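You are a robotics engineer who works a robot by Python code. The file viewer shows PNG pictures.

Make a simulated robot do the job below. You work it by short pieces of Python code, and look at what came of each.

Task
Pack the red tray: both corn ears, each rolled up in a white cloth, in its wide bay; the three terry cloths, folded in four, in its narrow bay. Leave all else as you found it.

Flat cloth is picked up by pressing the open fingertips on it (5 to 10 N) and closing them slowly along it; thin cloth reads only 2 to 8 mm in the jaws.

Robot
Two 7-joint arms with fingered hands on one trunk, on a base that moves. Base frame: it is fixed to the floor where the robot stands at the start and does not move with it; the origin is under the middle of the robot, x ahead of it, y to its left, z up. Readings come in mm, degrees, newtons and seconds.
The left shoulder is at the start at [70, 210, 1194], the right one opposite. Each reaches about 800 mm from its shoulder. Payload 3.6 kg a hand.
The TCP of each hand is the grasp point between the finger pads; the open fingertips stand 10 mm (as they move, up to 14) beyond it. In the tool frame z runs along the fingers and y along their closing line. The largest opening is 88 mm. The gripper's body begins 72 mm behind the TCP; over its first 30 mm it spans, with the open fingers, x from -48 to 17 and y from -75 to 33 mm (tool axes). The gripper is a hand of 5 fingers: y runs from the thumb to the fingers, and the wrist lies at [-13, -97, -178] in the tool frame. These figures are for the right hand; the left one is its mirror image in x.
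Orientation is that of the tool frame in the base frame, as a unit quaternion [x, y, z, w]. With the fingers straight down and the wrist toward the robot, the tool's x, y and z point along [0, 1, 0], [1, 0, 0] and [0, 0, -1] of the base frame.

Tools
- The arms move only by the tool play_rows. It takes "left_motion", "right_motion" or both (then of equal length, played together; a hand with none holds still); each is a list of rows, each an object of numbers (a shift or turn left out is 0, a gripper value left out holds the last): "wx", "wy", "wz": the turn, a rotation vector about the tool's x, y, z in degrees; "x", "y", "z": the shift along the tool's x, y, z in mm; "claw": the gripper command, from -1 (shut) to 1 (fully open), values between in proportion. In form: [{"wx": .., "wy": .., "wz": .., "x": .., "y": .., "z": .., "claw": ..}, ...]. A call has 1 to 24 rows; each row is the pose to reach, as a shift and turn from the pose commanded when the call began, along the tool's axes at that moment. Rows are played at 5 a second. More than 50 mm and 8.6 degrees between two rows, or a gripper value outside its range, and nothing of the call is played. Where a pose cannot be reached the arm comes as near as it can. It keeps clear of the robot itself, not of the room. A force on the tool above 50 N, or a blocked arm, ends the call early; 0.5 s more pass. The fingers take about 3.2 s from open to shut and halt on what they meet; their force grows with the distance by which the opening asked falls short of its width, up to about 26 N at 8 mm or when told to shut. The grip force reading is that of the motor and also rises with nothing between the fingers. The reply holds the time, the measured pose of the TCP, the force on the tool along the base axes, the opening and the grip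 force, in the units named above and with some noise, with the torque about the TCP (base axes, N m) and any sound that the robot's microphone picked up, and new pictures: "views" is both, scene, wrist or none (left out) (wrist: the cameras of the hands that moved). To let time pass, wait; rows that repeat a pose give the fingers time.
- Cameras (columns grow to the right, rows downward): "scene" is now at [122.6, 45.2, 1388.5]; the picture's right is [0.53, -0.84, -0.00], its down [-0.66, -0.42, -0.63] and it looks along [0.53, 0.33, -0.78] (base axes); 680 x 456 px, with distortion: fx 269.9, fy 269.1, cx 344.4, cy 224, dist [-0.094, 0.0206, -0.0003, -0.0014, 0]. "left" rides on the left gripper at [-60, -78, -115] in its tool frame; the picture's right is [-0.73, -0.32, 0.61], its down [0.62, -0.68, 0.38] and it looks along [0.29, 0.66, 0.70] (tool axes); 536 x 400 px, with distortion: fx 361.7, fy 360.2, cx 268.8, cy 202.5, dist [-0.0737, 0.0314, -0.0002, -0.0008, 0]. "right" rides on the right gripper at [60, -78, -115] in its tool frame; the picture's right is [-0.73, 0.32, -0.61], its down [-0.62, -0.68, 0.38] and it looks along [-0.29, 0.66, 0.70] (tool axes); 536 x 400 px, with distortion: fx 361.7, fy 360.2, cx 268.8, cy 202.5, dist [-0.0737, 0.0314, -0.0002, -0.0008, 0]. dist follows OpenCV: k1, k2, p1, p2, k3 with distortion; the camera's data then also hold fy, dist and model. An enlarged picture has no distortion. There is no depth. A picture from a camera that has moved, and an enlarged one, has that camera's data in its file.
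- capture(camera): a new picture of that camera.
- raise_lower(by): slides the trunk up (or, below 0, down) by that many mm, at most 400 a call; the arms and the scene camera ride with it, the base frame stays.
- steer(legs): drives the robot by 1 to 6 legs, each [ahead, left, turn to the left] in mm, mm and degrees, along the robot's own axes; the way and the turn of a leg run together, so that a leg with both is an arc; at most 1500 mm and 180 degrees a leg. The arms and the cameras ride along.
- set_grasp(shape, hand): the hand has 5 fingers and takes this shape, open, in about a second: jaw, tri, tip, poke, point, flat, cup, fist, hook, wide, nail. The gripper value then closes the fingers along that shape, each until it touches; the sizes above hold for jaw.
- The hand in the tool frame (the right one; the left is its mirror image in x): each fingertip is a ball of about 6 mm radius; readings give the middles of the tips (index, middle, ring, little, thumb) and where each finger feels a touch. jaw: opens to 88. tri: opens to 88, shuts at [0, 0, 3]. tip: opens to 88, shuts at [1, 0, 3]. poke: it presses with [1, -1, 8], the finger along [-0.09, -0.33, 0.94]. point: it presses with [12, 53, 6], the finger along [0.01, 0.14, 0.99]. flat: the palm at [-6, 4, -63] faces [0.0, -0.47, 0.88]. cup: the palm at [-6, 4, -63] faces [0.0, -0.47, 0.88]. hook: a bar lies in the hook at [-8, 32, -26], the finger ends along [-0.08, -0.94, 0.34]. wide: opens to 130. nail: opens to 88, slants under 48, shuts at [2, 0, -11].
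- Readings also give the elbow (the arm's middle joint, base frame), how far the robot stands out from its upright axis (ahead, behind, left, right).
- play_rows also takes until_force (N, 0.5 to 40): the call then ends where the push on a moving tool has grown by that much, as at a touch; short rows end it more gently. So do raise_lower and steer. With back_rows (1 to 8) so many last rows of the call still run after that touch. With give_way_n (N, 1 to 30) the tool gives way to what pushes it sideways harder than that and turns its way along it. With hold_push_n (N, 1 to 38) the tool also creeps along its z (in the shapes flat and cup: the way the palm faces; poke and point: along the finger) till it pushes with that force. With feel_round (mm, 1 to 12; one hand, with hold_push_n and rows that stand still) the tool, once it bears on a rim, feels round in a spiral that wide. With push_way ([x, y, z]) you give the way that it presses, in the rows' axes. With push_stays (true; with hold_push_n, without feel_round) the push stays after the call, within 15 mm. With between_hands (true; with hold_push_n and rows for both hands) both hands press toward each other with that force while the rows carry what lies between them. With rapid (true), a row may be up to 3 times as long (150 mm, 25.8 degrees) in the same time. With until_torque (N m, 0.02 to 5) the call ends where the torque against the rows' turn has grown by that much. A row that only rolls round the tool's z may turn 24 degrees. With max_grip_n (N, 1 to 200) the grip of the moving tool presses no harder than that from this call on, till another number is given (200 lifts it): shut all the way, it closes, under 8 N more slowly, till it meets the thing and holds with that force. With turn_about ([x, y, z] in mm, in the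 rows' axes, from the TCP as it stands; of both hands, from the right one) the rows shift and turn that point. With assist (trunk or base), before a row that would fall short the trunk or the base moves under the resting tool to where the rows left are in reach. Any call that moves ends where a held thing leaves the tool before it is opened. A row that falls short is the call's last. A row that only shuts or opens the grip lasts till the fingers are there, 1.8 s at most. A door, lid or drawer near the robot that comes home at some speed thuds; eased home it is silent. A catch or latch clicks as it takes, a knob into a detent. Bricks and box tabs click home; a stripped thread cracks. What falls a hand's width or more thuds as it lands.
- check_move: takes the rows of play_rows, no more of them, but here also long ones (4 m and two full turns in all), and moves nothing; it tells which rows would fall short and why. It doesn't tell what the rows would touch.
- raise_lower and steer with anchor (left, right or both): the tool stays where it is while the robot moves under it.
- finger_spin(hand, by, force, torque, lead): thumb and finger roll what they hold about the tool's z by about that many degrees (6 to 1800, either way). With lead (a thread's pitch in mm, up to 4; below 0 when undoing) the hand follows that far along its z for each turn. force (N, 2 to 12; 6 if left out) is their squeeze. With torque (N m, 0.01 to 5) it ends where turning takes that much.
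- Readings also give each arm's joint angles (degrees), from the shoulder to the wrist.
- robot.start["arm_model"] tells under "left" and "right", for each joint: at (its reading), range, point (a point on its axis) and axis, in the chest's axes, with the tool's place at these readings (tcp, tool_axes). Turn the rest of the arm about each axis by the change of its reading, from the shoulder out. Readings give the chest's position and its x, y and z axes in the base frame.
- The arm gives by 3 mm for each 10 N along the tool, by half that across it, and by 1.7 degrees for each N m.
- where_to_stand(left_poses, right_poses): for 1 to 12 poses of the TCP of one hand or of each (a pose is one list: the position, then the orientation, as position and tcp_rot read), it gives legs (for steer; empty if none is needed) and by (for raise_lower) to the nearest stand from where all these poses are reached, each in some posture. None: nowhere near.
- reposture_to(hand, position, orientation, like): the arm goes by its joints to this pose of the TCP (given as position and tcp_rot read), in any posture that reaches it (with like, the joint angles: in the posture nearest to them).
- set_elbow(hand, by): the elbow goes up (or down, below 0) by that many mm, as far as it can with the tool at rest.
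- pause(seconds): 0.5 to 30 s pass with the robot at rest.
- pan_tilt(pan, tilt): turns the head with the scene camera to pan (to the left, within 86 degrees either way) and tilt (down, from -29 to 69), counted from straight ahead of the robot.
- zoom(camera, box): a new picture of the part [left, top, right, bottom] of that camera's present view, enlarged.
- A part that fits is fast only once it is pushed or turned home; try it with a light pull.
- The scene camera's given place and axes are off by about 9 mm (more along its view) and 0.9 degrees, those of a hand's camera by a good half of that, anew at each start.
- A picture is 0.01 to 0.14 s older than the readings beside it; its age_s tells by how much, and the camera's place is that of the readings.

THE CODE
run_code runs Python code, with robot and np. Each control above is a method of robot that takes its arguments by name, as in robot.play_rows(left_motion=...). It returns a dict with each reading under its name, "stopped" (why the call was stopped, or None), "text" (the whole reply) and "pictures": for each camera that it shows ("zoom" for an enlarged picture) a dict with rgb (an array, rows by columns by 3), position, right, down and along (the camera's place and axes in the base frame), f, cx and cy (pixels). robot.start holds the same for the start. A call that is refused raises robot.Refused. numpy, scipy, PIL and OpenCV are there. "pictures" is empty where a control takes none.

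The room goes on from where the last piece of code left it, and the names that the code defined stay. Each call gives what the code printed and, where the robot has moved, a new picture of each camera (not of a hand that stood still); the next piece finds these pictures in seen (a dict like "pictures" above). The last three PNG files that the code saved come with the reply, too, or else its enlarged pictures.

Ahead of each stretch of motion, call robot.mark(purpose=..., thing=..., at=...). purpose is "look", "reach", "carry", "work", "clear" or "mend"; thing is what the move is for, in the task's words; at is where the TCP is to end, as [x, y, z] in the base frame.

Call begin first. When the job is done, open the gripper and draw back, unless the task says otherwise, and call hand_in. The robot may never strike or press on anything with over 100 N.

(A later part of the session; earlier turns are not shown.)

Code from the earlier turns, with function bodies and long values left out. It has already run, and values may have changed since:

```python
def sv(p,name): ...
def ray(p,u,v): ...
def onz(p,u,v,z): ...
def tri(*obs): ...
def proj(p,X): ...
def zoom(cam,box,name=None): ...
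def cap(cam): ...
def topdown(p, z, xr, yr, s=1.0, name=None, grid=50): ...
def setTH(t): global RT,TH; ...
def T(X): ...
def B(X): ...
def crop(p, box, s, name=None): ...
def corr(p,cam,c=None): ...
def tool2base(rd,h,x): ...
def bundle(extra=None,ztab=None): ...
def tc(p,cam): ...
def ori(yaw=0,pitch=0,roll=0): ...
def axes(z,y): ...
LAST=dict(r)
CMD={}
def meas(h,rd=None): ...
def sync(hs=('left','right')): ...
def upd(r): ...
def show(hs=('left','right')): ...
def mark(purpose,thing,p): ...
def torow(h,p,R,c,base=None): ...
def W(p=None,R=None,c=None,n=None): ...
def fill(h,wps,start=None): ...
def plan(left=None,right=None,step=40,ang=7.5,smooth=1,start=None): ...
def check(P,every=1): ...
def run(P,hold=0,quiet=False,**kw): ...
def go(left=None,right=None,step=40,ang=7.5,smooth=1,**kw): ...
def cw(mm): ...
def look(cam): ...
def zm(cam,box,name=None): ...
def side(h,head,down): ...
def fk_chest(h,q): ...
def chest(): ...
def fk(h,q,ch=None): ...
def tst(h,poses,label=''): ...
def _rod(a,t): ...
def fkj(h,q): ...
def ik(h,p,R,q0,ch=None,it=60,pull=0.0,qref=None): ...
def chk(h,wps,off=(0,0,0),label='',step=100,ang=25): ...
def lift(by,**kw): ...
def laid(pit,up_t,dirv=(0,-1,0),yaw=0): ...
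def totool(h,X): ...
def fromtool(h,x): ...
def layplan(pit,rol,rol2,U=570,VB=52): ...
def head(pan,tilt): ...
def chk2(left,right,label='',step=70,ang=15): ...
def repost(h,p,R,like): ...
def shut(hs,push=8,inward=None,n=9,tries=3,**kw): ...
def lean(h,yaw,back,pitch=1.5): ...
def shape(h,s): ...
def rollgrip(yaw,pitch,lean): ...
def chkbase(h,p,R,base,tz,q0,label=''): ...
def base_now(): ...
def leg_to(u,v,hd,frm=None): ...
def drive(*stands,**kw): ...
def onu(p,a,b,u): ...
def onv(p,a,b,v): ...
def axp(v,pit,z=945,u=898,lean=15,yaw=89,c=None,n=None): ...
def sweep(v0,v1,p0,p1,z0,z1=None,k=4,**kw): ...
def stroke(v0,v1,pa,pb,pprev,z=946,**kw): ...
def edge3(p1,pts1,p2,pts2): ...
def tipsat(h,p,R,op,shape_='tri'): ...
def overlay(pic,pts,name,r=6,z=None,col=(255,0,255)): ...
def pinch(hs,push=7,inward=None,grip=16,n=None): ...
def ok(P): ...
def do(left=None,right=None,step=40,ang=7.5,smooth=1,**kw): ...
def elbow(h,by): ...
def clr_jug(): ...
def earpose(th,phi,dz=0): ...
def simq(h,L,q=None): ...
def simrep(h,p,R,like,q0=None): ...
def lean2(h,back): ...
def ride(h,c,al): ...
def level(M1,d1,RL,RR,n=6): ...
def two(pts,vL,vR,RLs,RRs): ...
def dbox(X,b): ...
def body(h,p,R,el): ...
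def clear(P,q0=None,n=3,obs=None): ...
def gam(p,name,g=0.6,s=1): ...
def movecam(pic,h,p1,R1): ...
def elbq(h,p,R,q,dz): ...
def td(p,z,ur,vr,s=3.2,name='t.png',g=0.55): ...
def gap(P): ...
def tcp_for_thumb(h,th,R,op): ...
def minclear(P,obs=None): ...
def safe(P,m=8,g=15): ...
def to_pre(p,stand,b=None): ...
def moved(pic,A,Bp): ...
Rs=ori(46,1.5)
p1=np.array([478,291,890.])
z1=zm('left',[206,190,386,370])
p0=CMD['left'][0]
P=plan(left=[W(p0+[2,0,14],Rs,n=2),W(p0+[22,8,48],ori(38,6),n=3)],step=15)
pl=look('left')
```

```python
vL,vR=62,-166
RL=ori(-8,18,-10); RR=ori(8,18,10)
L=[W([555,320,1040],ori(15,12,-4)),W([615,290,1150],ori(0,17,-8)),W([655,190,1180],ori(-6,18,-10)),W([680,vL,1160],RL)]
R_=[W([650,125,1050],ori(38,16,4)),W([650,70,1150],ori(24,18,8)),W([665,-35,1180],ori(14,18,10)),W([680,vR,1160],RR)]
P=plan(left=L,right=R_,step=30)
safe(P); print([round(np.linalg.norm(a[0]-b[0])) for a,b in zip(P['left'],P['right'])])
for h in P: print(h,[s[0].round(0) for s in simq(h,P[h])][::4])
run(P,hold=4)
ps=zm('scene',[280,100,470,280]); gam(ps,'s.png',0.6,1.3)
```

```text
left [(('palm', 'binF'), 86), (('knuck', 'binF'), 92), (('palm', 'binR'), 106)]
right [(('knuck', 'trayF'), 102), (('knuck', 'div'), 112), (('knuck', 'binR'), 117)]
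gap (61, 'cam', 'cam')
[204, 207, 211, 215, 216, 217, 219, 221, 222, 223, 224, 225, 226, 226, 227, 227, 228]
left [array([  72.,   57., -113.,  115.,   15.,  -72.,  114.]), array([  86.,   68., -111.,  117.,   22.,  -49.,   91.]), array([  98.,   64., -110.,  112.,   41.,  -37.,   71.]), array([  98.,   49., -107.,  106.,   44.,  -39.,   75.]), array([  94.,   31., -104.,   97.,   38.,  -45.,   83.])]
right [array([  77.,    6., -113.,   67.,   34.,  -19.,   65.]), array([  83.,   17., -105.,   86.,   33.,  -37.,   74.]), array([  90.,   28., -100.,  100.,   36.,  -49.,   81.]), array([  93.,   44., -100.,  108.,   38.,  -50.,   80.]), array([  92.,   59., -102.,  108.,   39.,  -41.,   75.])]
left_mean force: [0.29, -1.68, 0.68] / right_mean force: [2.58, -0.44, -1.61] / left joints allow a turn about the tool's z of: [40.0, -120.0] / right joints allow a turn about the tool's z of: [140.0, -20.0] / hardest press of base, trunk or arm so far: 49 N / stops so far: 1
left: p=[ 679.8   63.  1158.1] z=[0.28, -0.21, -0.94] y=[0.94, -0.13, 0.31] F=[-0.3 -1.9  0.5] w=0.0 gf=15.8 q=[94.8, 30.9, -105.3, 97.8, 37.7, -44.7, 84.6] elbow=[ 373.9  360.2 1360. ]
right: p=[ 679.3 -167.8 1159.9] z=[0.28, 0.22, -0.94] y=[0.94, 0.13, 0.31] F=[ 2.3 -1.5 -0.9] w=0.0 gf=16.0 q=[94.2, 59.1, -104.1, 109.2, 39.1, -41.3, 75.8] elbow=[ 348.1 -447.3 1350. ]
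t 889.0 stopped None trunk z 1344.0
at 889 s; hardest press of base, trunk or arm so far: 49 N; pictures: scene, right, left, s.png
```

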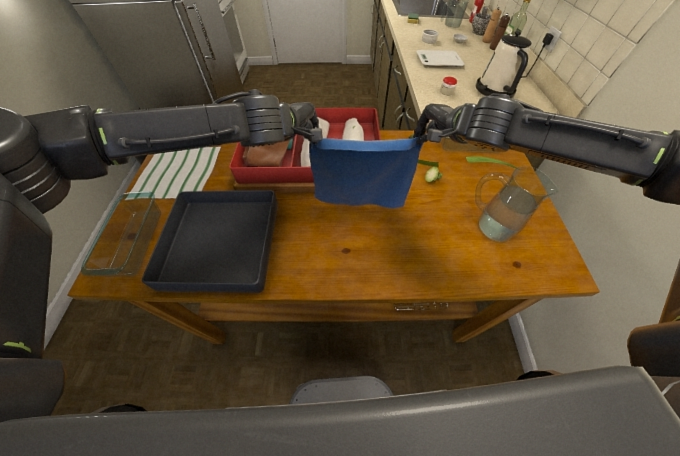

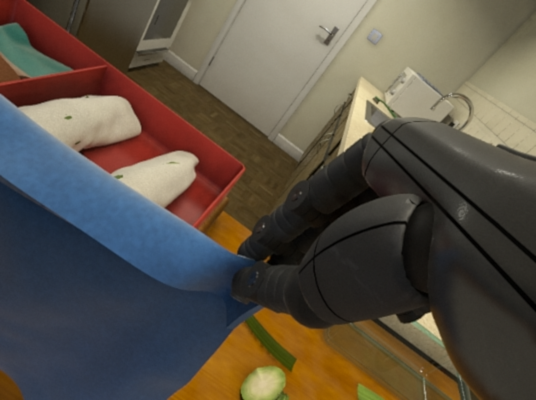

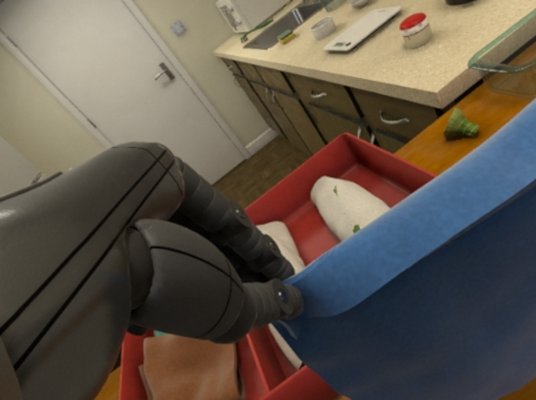

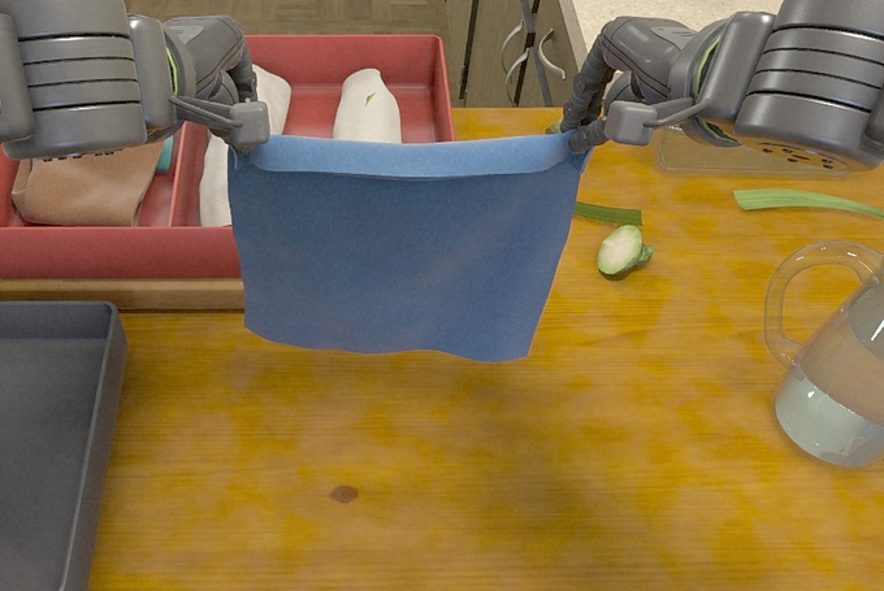

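```python
vL,vR=62,-168
L,R_=two([(682,1120),(636,1092),(542,1000)],vL,vR,[RL,RL,ori(-8,16,-10)],[RR,RR,ori(8,16,10)])
P=plan(left=L,right=R_,step=16)
safe(P)
for h in P: print(h,simq(h,P[h])[-1][0].round(0))
mark('work','blue terry cloth',[542,vL,1000])
run(P,hold=2)
ps=zm('scene',[285,160,460,290]); gam(ps,'s.png',0.6,1.3)
pl=look('left'); pr=look('right')
td(ps,872,(480,760),(-260,140),s=2.4)
```

```text
left [(('knuck', 'binR'), 138), (('palm', 'binR'), 141), (('heel', 'binR'), 154)]
right [(('knuck', 'jug'), 136), (('palm', 'jug'), 137), (('heel', 'jug'), 147)]
gap (130, 'cam', 'cam')
left [  71.   37. -109.  116.    3.  -57.  103.]
right [  65.   65. -106.  124.   -5.  -48.  103.]
left_mean force: [0.26, -1.6, 0.91] / right_mean force: [2.81, -0.43, -1.31] / left joints allow a turn about the tool's z of: [340.0, -30.0] / right joints allow a turn about the tool's z of: [40.0, -320.0] / hardest press of base, trunk or arm so far: 49 N / stops so far: 1
left: p=[541.7  63.6 997.7] z=[0.25, -0.21, -0.95] y=[0.95, -0.13, 0.28] F=[-0.  -1.6  0.9] w=0.0 gf=16.0 q=[69.6, 37.6, -108.0, 115.5, 1.7, -57.5, 102.8] elbow=[ 335.   388.6 1245. ]
right: p=[ 541.5 -169.4  999.6] z=[0.25, 0.21, -0.95] y=[0.95, 0.13, 0.28] F=[ 2.3 -1.1 -1.5] w=0.0 gf=16.0 q=[64.1, 65.8, -104.5, 124.5, -4.9, -48.1, 102.7] elbow=[ 301.9 -471.8 1272. ]
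t 894.4 stopped None trunk z 1344.2
at 895 s; hardest press of base, trunk or arm so far: 49 N; pictures: scene, right, left, s.png, t.png
```

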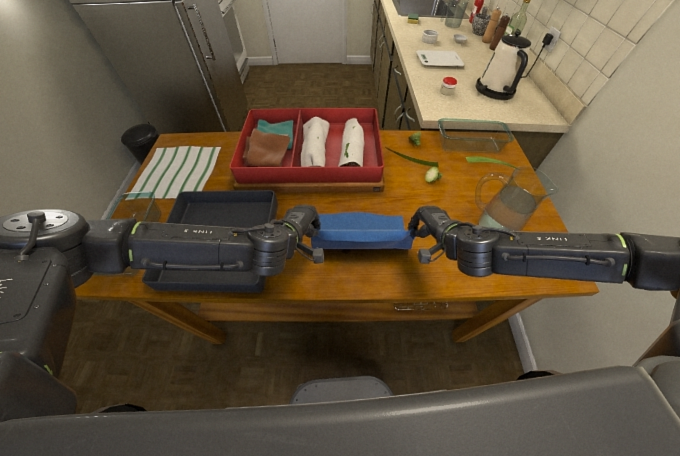

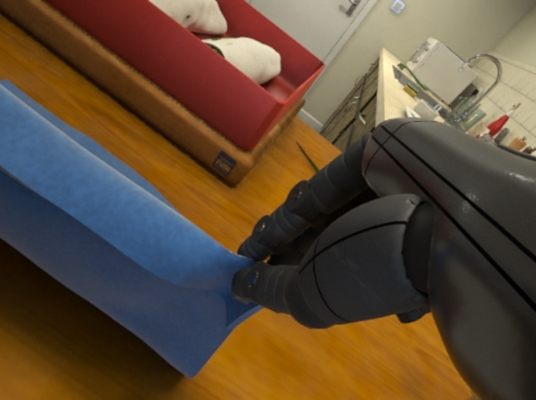

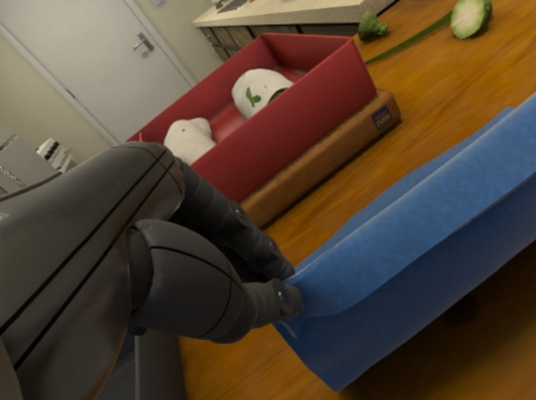

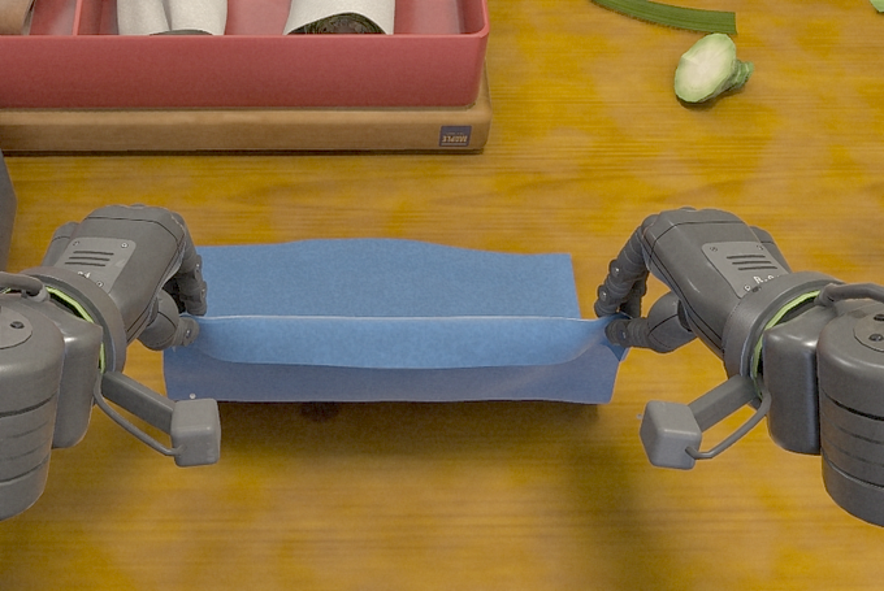

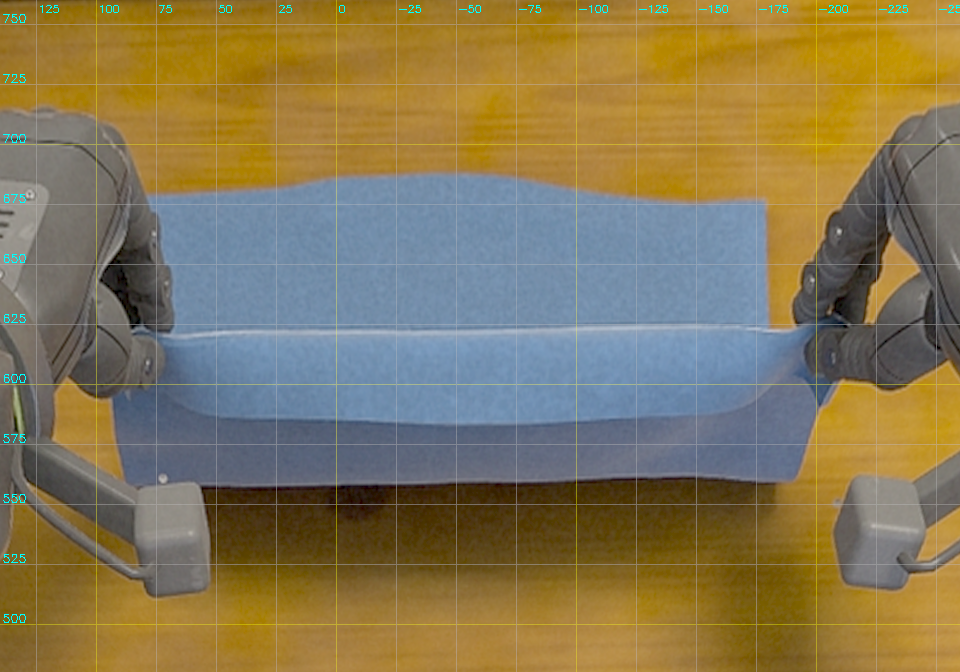

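```python
vL,vR=68,-163
RLs=[ori(-8,14,-10),ori(-7,10,-8),ori(-6,6,-6),ori(-6,4,-6)]; RRs=[ori(8,14,10),ori(7,10,8),ori(6,6,6),ori(6,4,6)]
L,R_=two([(552,983),(592,947),(630,914),(649,900)],vL,vR,RLs,RRs)
P=plan(left=L,right=R_,step=13)
safe(P)
mark('work','blue terry cloth',[649,vL,900])
run(P,hold=2)
ps=zm('scene',[285,170,460,290]); gam(ps,'s.png',0.6,1.3)
td(ps,878,(480,760),(-260,140),s=2.4)
```

```text
left [(('knuck', 'table'), 69), (('palm', 'table'), 78), (('knuck', 'binR'), 79)]
right [(('knuck', 'table'), 69), (('palm', 'table'), 78), (('fore0.2', 'jug'), 97)]
gap (99, 'cam', 'cam')
left_mean force: [-0.6, -0.83, 0.2] / right_mean force: [2.13, -0.22, -1.52] / left joints allow a turn about the tool's z of: [70.0, -80.0] / right joints allow a turn about the tool's z of: [120.0, -100.0] / hardest press of base, trunk or arm so far: 49 N / stops so far: 1
left: p=[649.1  69.9 898. ] z=[0.06, -0.11, -0.99] y=[0.99, -0.1, 0.07] F=[-1.  -0.7  0.4] w=0.0 gf=16.1 q=[70.3, 17.7, -113.5, 71.5, 27.6, -35.6, 89.9] elbow=[ 381.6  294.7 1231. ]
right: p=[ 648.8 -164.3  900.3] z=[0.06, 0.12, -0.99] y=[0.99, 0.1, 0.07] F=[ 1.6 -0.7 -1.2] w=0.0 gf=15.7 q=[68.2, 42.7, -109.8, 85.2, 20.5, -33.6, 91.6] elbow=[ 384.4 -383.7 1244. ]
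t 897.8 stopped None trunk z 1343.4
at 898 s; hardest press of base, trunk or arm so far: 49 N; pictures: scene, right, left, s.png, t.png
```

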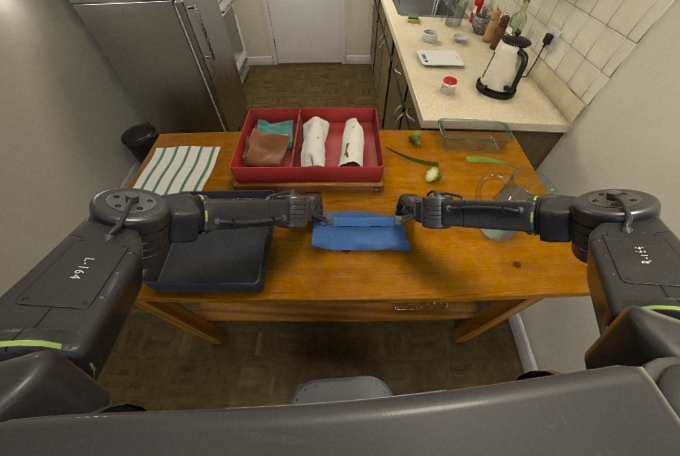

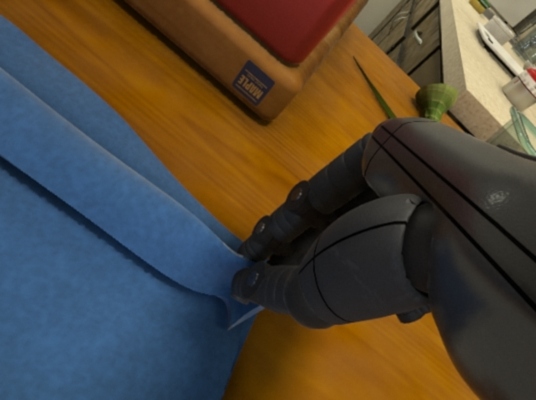

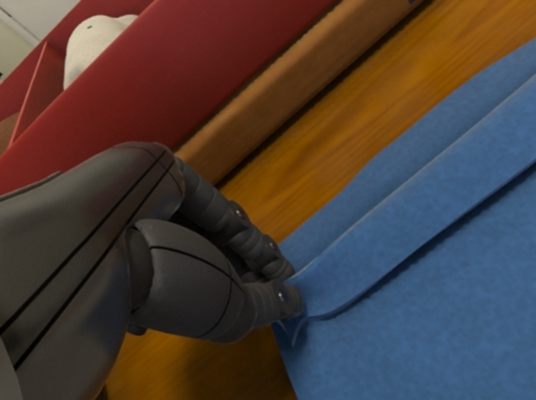

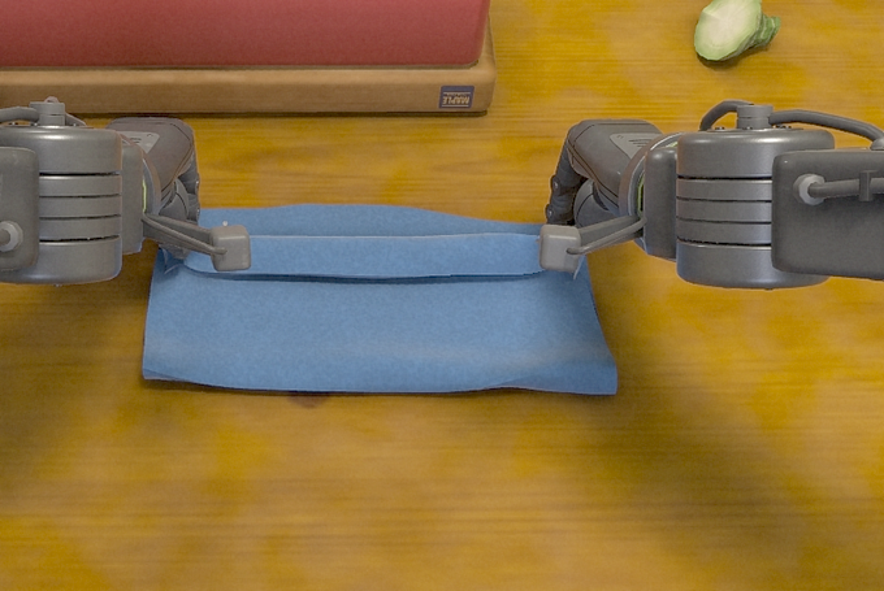

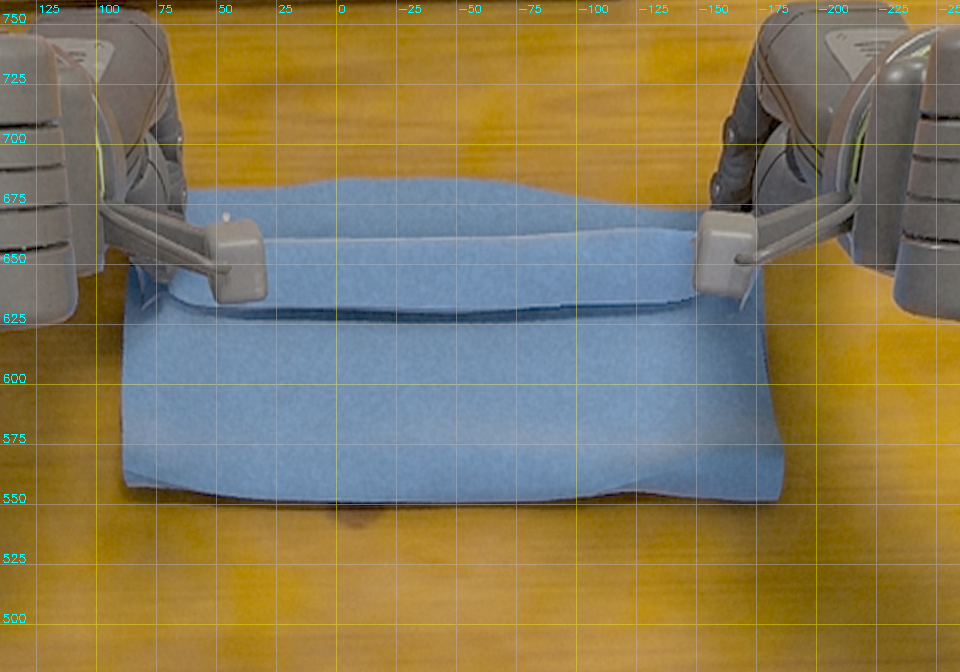

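```python
L=[W([650,69,901],RLs[-1],cw(26),n=5),W([668,70,908],RLs[-1],cw(30),n=3),W([672,72,945],RLs[-1],cw(36),n=3)]
R_=[W([650,-164,902],RRs[-1],cw(26),n=5),W([668,-165,909],RRs[-1],cw(30),n=3),W([672,-168,945],RRs[-1],cw(32),n=3)]
P=plan(left=L,right=R_,step=13)
safe(P)
mark('clear','blue terry cloth',[672,72,945])
run(P,hold=2)
ps=zm('scene',[285,170,460,290]); gam(ps,'s.png',0.6,1.3)
td(ps,878,(480,760),(-260,140),s=2.4)
```

```text
left [(('knuck', 'table'), 69), (('knuck', 'trayF'), 72), (('palm', 'table'), 78)]
right [(('knuck', 'table'), 70), (('palm', 'table'), 78), (('fore0.2', 'jug'), 93)]
gap (99, 'cam', 'cam')
left_mean force: [-0.43, -0.97, -0.15] / right_mean force: [2.05, -0.03, -1.72] / left joints allow a turn about the tool's z of: [30.0, -80.0] / right joints allow a turn about the tool's z of: [120.0, -90.0] / hardest press of base, trunk or arm so far: 49 N / stops so far: 1
left: p=[671.7  74.  943. ] z=[0.06, -0.11, -0.99] y=[0.99, -0.1, 0.07] F=[-0.8 -0.5 -0.5] w=36.2 gf=0.0 q=[76.9, 18.2, -114.8, 72.9, 36.6, -35.6, 84.9] elbow=[ 391.   298.4 1265. ]
right: p=[ 671.9 -169.   944.8] z=[0.06, 0.11, -0.99] y=[0.99, 0.1, 0.07] F=[ 2.2 -0.4 -1.8] w=32.0 gf=0.0 q=[76.1, 43.6, -112.8, 86.4, 30.3, -33.4, 85.6] elbow=[ 392.8 -387.1 1276. ]
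t 901.6 stopped None trunk z 1344.2
at 902 s; hardest press of base, trunk or arm so far: 49 N; pictures: scene, right, left, s.png, t.png
```

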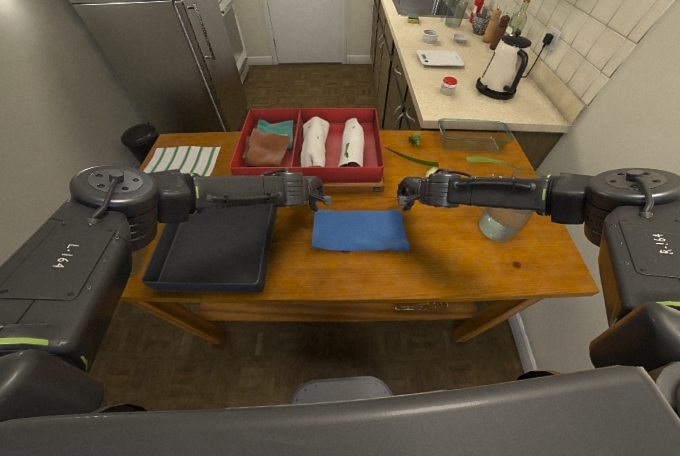

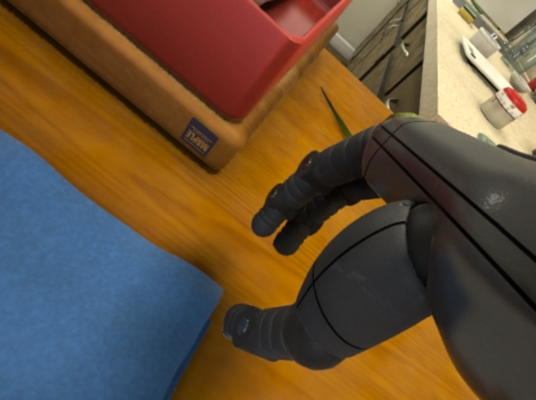

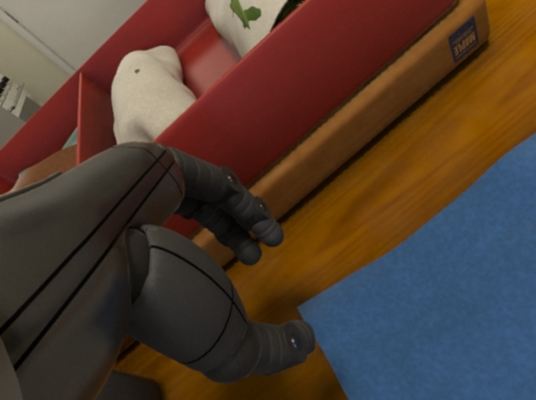

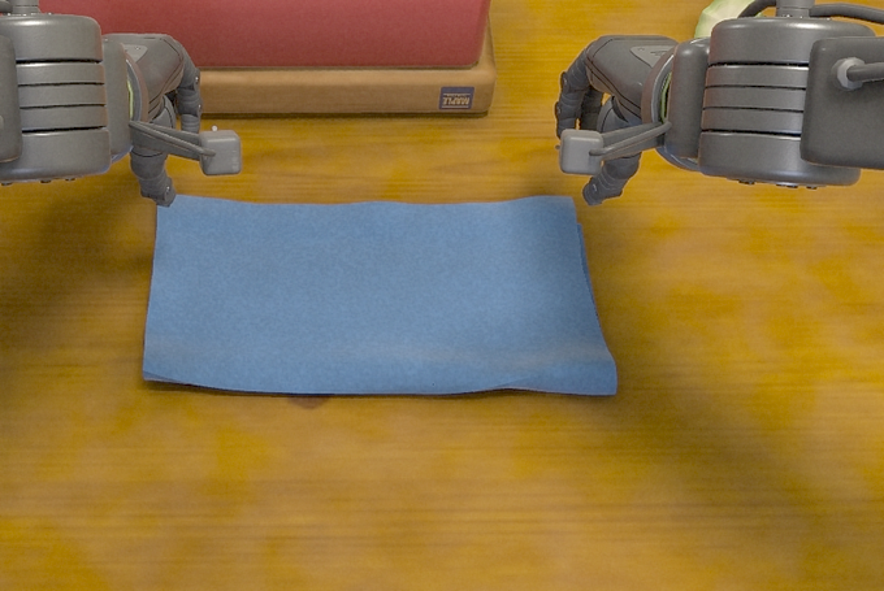

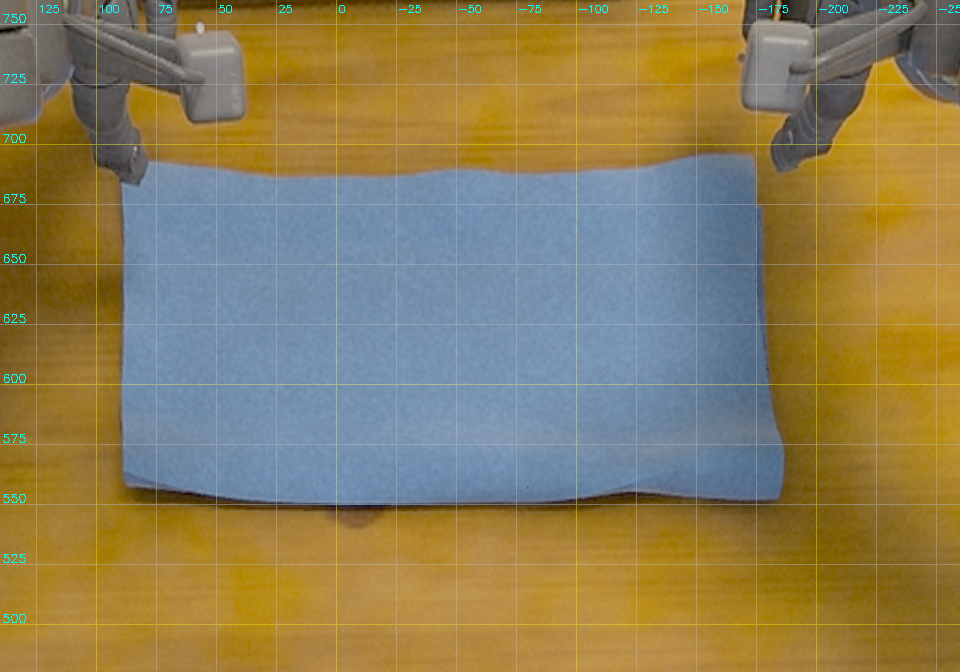

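```python
Rp=ori(-90,1.5); pp=np.array([620,48.5,889.])
L=[W([645,60,950],ori(-48,4,-3),cw(46)),W([621,50,930],ori(-88,2),cw(52)),W(pp+[0,0,28],Rp,cw(52))]
R_=[W([610,-185,1030],ori(12,14,6)),W([570,-185,1085],ori(18,22,3)),W([565,-185,1090],ori(18,22,3))]
P=plan(left=L,right=R_,step=25)
safe(P)
for h in P: print(h,simq(h,P[h])[-1][0].round(0))
Pt=plan(left=L+[W(pp-[0,0,8],Rp)],step=25); print(ok(Pt),simq('left',Pt['left'])[-1][0].round(0))
```

```text
left [(('knuck', 'trayF'), 74), (('knuck', 'table'), 90), (('knuck', 'div'), 91)]
right [(('fore0.2', 'jug'), 107), (('heel', 'jug'), 115), (('wrist', 'jug'), 115)]
gap (123, 'cam', 'cam')
left [  81.    1. -147.   41.    8.   46.   74.]
right [  82.   73. -108.  130.    7.  -42.   86.]
True [  71.   -3. -147.   24.    7.   52.   73.]
at 902 s; hardest press of base, trunk or arm so far: 49 N; pictures: scene
```

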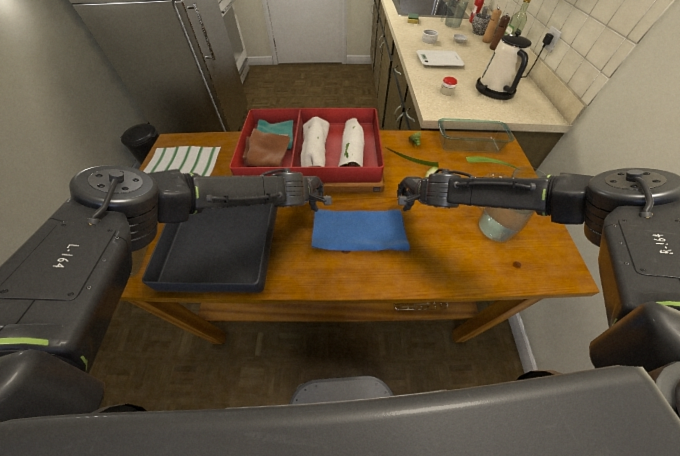

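```python
st=(115,5,-2)
pL,dy=to_pre(pp+[0,0,42],st); pR,_=to_pre([570,-190,1090],st); print(pL,pR,dy)
L=[W([610,80,950],ori(-45,4,-3),cw(46)),W(pL,ori(-90+dy,1.5),cw(52))]
R_=[W([590,-170,1030],ori(12,14,6)),W(pR,ori(15+dy,22,3))]
P=plan(left=L,right=R_,step=25)
safe(P)
for h in P: print(h,simq(h,P[h])[-1][0].round(0))
mark('reach','blue terry cloth',pp)
run(P,quiet=True)
drive(st); show()
pl=look('left'); gam(pl,'l.png',0.6,1.4)
td(pl,877,(530,710),(-50,130),s=4)
print(tipsat('left',*meas('left'),LAST['left_grip_width']))
```

```text
[552.8  93.4 931. ] [ 532.2 -149.4 1090. ] 7.0
left [(('knuck', 'trayF'), 80), (('palm', 'binR'), 81), (('heel', 'binR'), 93)]
right [(('fore0.2', 'jug'), 110), (('wrist', 'jug'), 118), (('knuck', 'trayF'), 121)]
gap (124, 'cam', 'cam')
left [  93.   17. -147.   78.   10.   23.   70.]
right [  80.   71. -109.  136.    3.  -47.   87.]
left joints allow a turn about the tool's z of: [70.0, -200.0] / right joints allow a turn about the tool's z of: [30.0, -40.0] / hardest press of base, trunk or arm so far: 49 N / stops so far: 1
base [118.2   4.6  -1.9] None
['hardest press of base, trunk or arm so far: 49 N', 'stops so far: 1']
left: p=[619.9  50.7 928.9] z=[0.0, -0.02, -1.0] y=[0.01, -1.0, 0.02] F=[-0.3 -0.2 -0.7] w=50.0 gf=0.0 q=[92.7, 16.6, -147.7, 78.1, 11.4, 23.0, 68.7] elbow=[ 495.4  274.6 1335. ]
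right: p=[ 569.4 -191.  1090.2] z=[0.35, 0.15, -0.92] y=[0.9, 0.24, 0.38] F=[ 2.5 -0.9 -2. ] w=32.0 gf=0.1 q=[80.2, 71.4, -109.7, 136.3, 2.3, -46.8, 88.5] elbow=[ 290.4 -494.6 1315. ]
t 906.2 stopped None trunk z 1345.8
[[613.7  19.4 926.2]
 [628.1  19.5 926.2]
 [619.7  81.8 925.3]]
at 906 s; hardest press of base, trunk or arm so far: 49 N; pictures: scene, right, left, l.png, t.png
```

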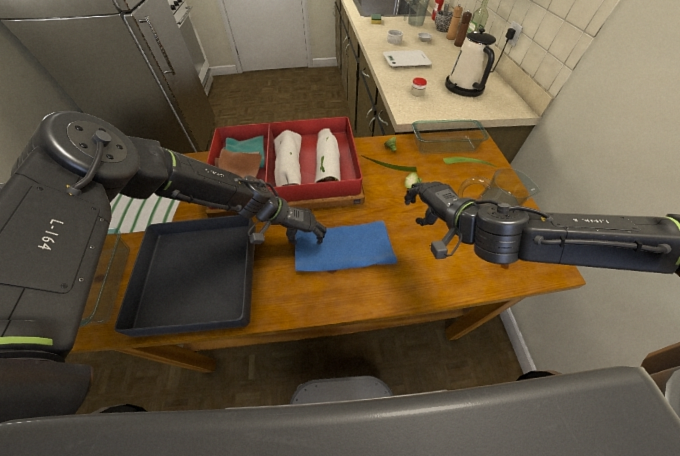

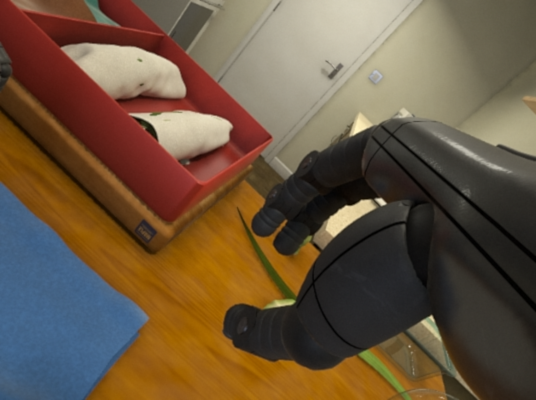

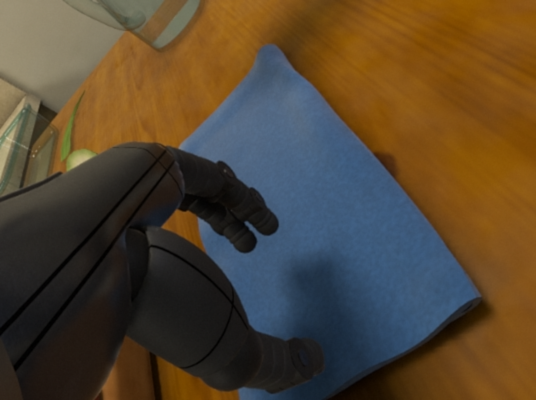

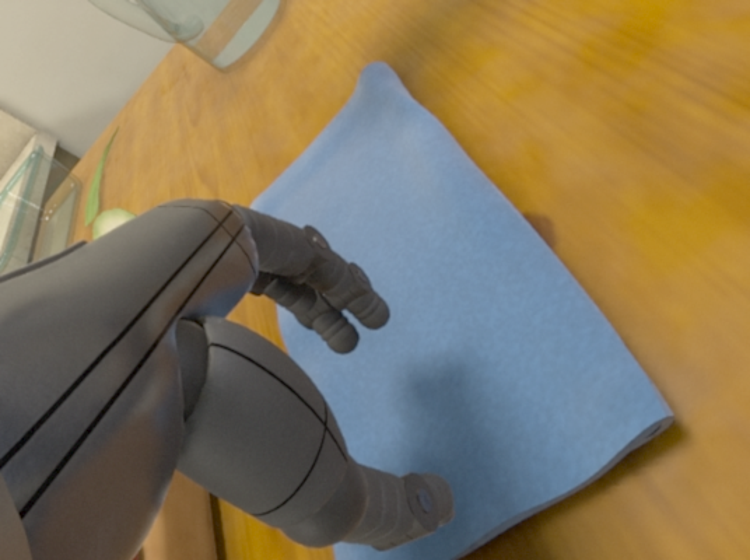

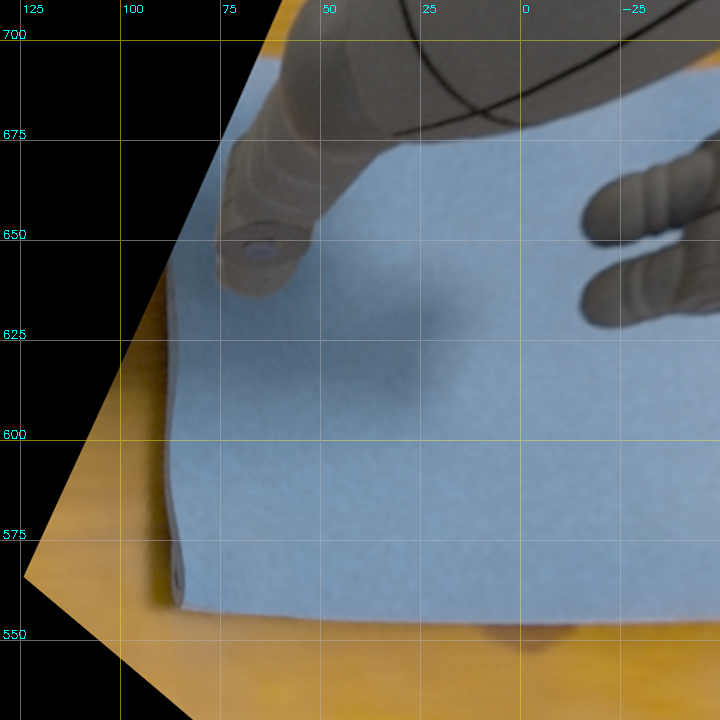

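```python
pp=np.array([621,46,889.])
P=plan(left=[W(pp+[0,0,12],Rp),W(pp,Rp,n=2)],step=15)
safe(P)
run(P,quiet=True)
pinch(('left',),push=8,grip=18)
print([l for l in LAST['text'].split('\n') if 'left_fingertips' in l])
pl=look('left'); gam(pl,'l.png',0.6,1.6)
ps=zm('scene',[275,205,415,295]); gam(ps,'s.png',0.6,1.3)
```

```text
left [(('knuck', 'table'), 62), (('palm', 'table'), 70), (('cam', 'binR'), 79)]
gap (285, 'palm', 'palm')
left joints allow a turn about the tool's z of: [60.0, -190.0] / hardest press of base, trunk or arm so far: 49 N / stops so far: 1
left resync 4.5 0.2
left_mean force: [-0.65, -0.25, 4.81] / right_mean force: [2.24, -0.97, -1.74] / left joints allow a turn about the tool's z of: [50.0, -190.0] / hardest press of base, trunk or arm so far: 49 N / stops so far: 1
touch [('left', np.float64(884.6), 8.0)]
shut: None [('left', 0.0, 17.6)]
left: p=[622.1  45.5 884.8] z=[-0.0, -0.03, -1.0] y=[-0.0, -1.0, 0.03] F=[ 0.8 -1.1  8.9] w=0.0 gf=17.6 q=[82.6, 16.4, -141.4, 68.5, 1.4, 25.0, 72.7] elbow=[ 490.2  270.8 1285. ]
t 913.6 stopped None trunk z 1345.9
['left_fingertips: [[-8.6, -1.9, 2.2], [7.1, 0.6, 3.0], [21.3, -3.9, -54.3], [31.0, -5.1, -58.2], [-0.2, -18.6, 2.9]]']
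at 914 s; hardest press of base, trunk or arm so far: 49 N; pictures: scene, left, l.png, s.png
```

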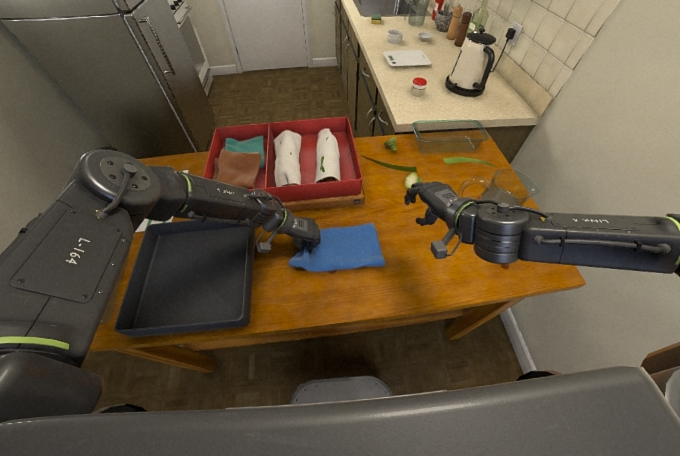

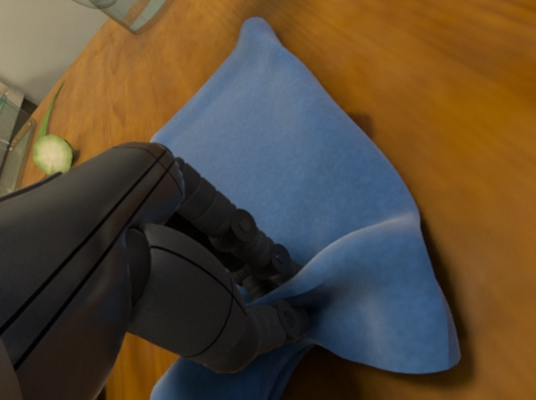

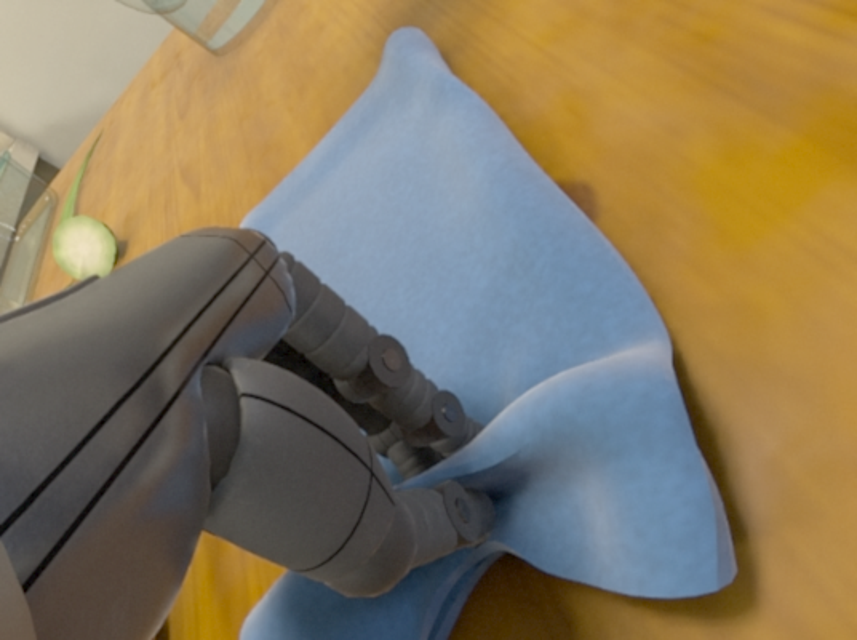

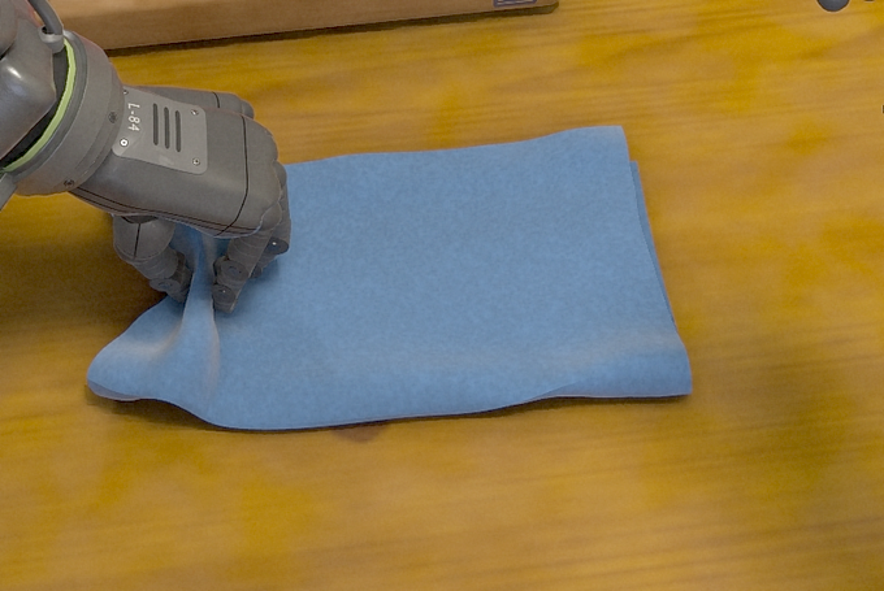

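```python
L=[W([622,44,915],Rp,n=3),W([622,16,1000],ori(-88,6)),W([622,0,1090],ori(-82,12)),W([628,25,1150],ori(-65,17)),W([650,130,1205],ori(-42,18))]
P=plan(left=L,step=25)
safe(P); print([s[0].round(0) for s in simq('left',P['left'])][::3])
mark('carry','blue terry cloth',[880,255,985])
run(P,hold=1)
print([l for l in LAST['text'].split('\n') if 'left_fingertips' in l])
ps=zm('scene',[200,100,360,290]); gam(ps,'s.png',0.6,1.5)
```

```text
left [(('knuck', 'table'), 67), (('palm', 'table'), 75), (('cam', 'binR'), 84)]
gap (214, 'knuck', 'palm')
[array([  84.,   17., -142.,   70.,    1.,   25.,   73.]), array([  91.,   18., -142.,   78.,    2.,   23.,   76.]), array([ 100.,   21., -141.,   87.,    5.,   21.,   80.]), array([ 109.,   25., -139.,   96.,    8.,   17.,   84.]), array([ 119.,   34., -140.,  109.,   13.,    4.,   90.]), array([ 131.,   42., -147.,  116.,   21.,   -4.,   90.])]
left joints allow a turn about the tool's z of: [0.0, -170.0] / hardest press of base, trunk or arm so far: 49 N / stops so far: 1
left: p=[ 648.6  130.4 1202.2] z=[0.23, -0.2, -0.95] y=[0.71, -0.63, 0.31] F=[-0.8 -2.   0.1] w=0.0 gf=17.7 q=[134.1, 50.4, -145.9, 119.8, 49.7, -12.2, 62.2] elbow=[ 367.7  431.4 1474. ]
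t 918.5 stopped None trunk z 1345.8
['left_fingertips: [[-8.6, -1.9, 2.2], [7.8, 1.7, 4.1], [21.3, -3.9, -54.3], [31.0, -5.1, -58.2], [2.7, -16.2, 1.4]]']
at 919 s; hardest press of base, trunk or arm so far: 49 N; pictures: scene, left, s.png
```

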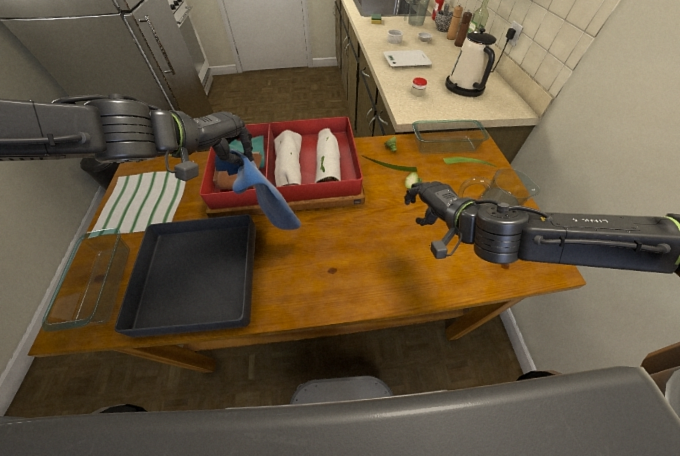

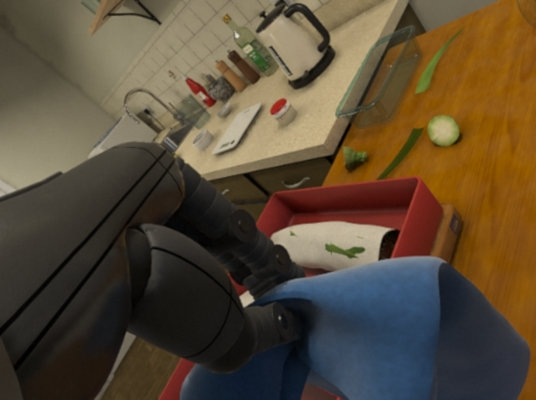

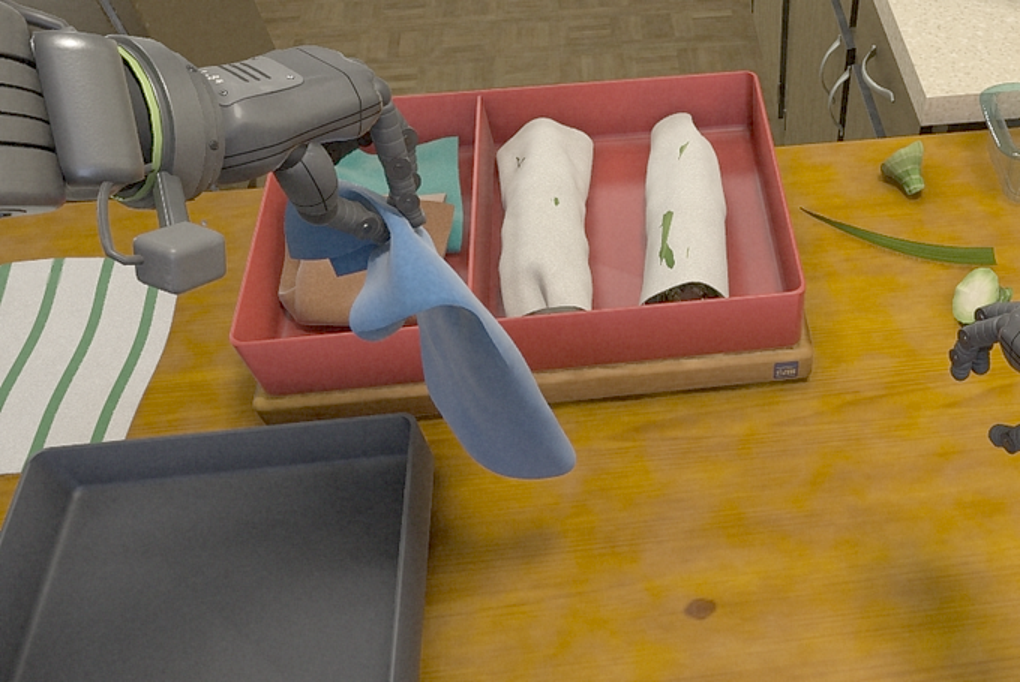

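```python
stand=(228,44,-16)
pL,dy=to_pre([912,255,1228],stand); pR,_=to_pre([745,-70,1115],stand); print(pL,pR,dy)
P=plan(left=[W([690,260,1225],ori(-20,18)),W(pL,ori(-10+dy,18))],right=[W([590,-130,1105],ori(32,22,1)),W(pR,ori(50+dy,22))],step=32)
safe(P)
for h in P: print(h,simq(h,P[h])[-1][0].round(0))
run(P,quiet=True)
drive(stand); r=robot.pause(seconds=1.0); upd(r); show()
pr=zm('right',[60,0,320,230]); gam(pr,'r.png',0.55,1.8)
ps=zm('scene',[105,95,240,265]); gam(ps,'s.png',0.55,1.7)
pl=look('left'); gam(pl,'l.png',0.6,1.2)
```

```text
[ 730.3  375.8 1228. ] [ 647.5   19.9 1115. ] 14.1
left [(('knuck', 'trayF'), 288), (('knuck', 'div'), 292), (('knuck', 'trayL'), 296)]
right [(('knuck', 'jug'), 152), (('palm', 'jug'), 153), (('heel', 'jug'), 167)]
gap (301, 'cam', 'knuck')
left [ 137.   66. -146.  102.   57.  -35.   61.]
right [ 102.   28. -126.  100.   33.   -0.   64.]
left joints allow a turn about the tool's z of: [20.0, -100.0] / right joints allow a turn about the tool's z of: [200.0, -310.0] / hardest press of base, trunk or arm so far: 49 N / stops so far: 1
base [222.   43.4 -15.9] None
['hardest press of base, trunk or arm so far: 49 N', 'stops so far: 1']
left: p=[ 912.4  253.4 1224.7] z=[0.3, -0.06, -0.95] y=[0.94, -0.16, 0.31] F=[-0.2 -1.5  0.1] w=0.0 gf=17.8 q=[119.2, 73.0, -121.5, 103.1, 55.4, -43.0, 54.2] elbow=[ 535.4  471.1 1388. ]
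right: p=[ 746.2  -72.  1114.2] z=[0.24, 0.28, -0.93] y=[0.6, 0.71, 0.37] F=[ 1.8 -2.6 -1.9] w=32.0 gf=0.1 q=[102.5, 28.3, -125.7, 100.3, 31.8, -0.6, 65.0] elbow=[ 468.6 -375.9 1391. ]
t 928.0 stopped None trunk z 1346.0
at 930 s; hardest press of base, trunk or arm so far: 49 N; pictures: scene, right, left, r.png, s.png, l.png
```

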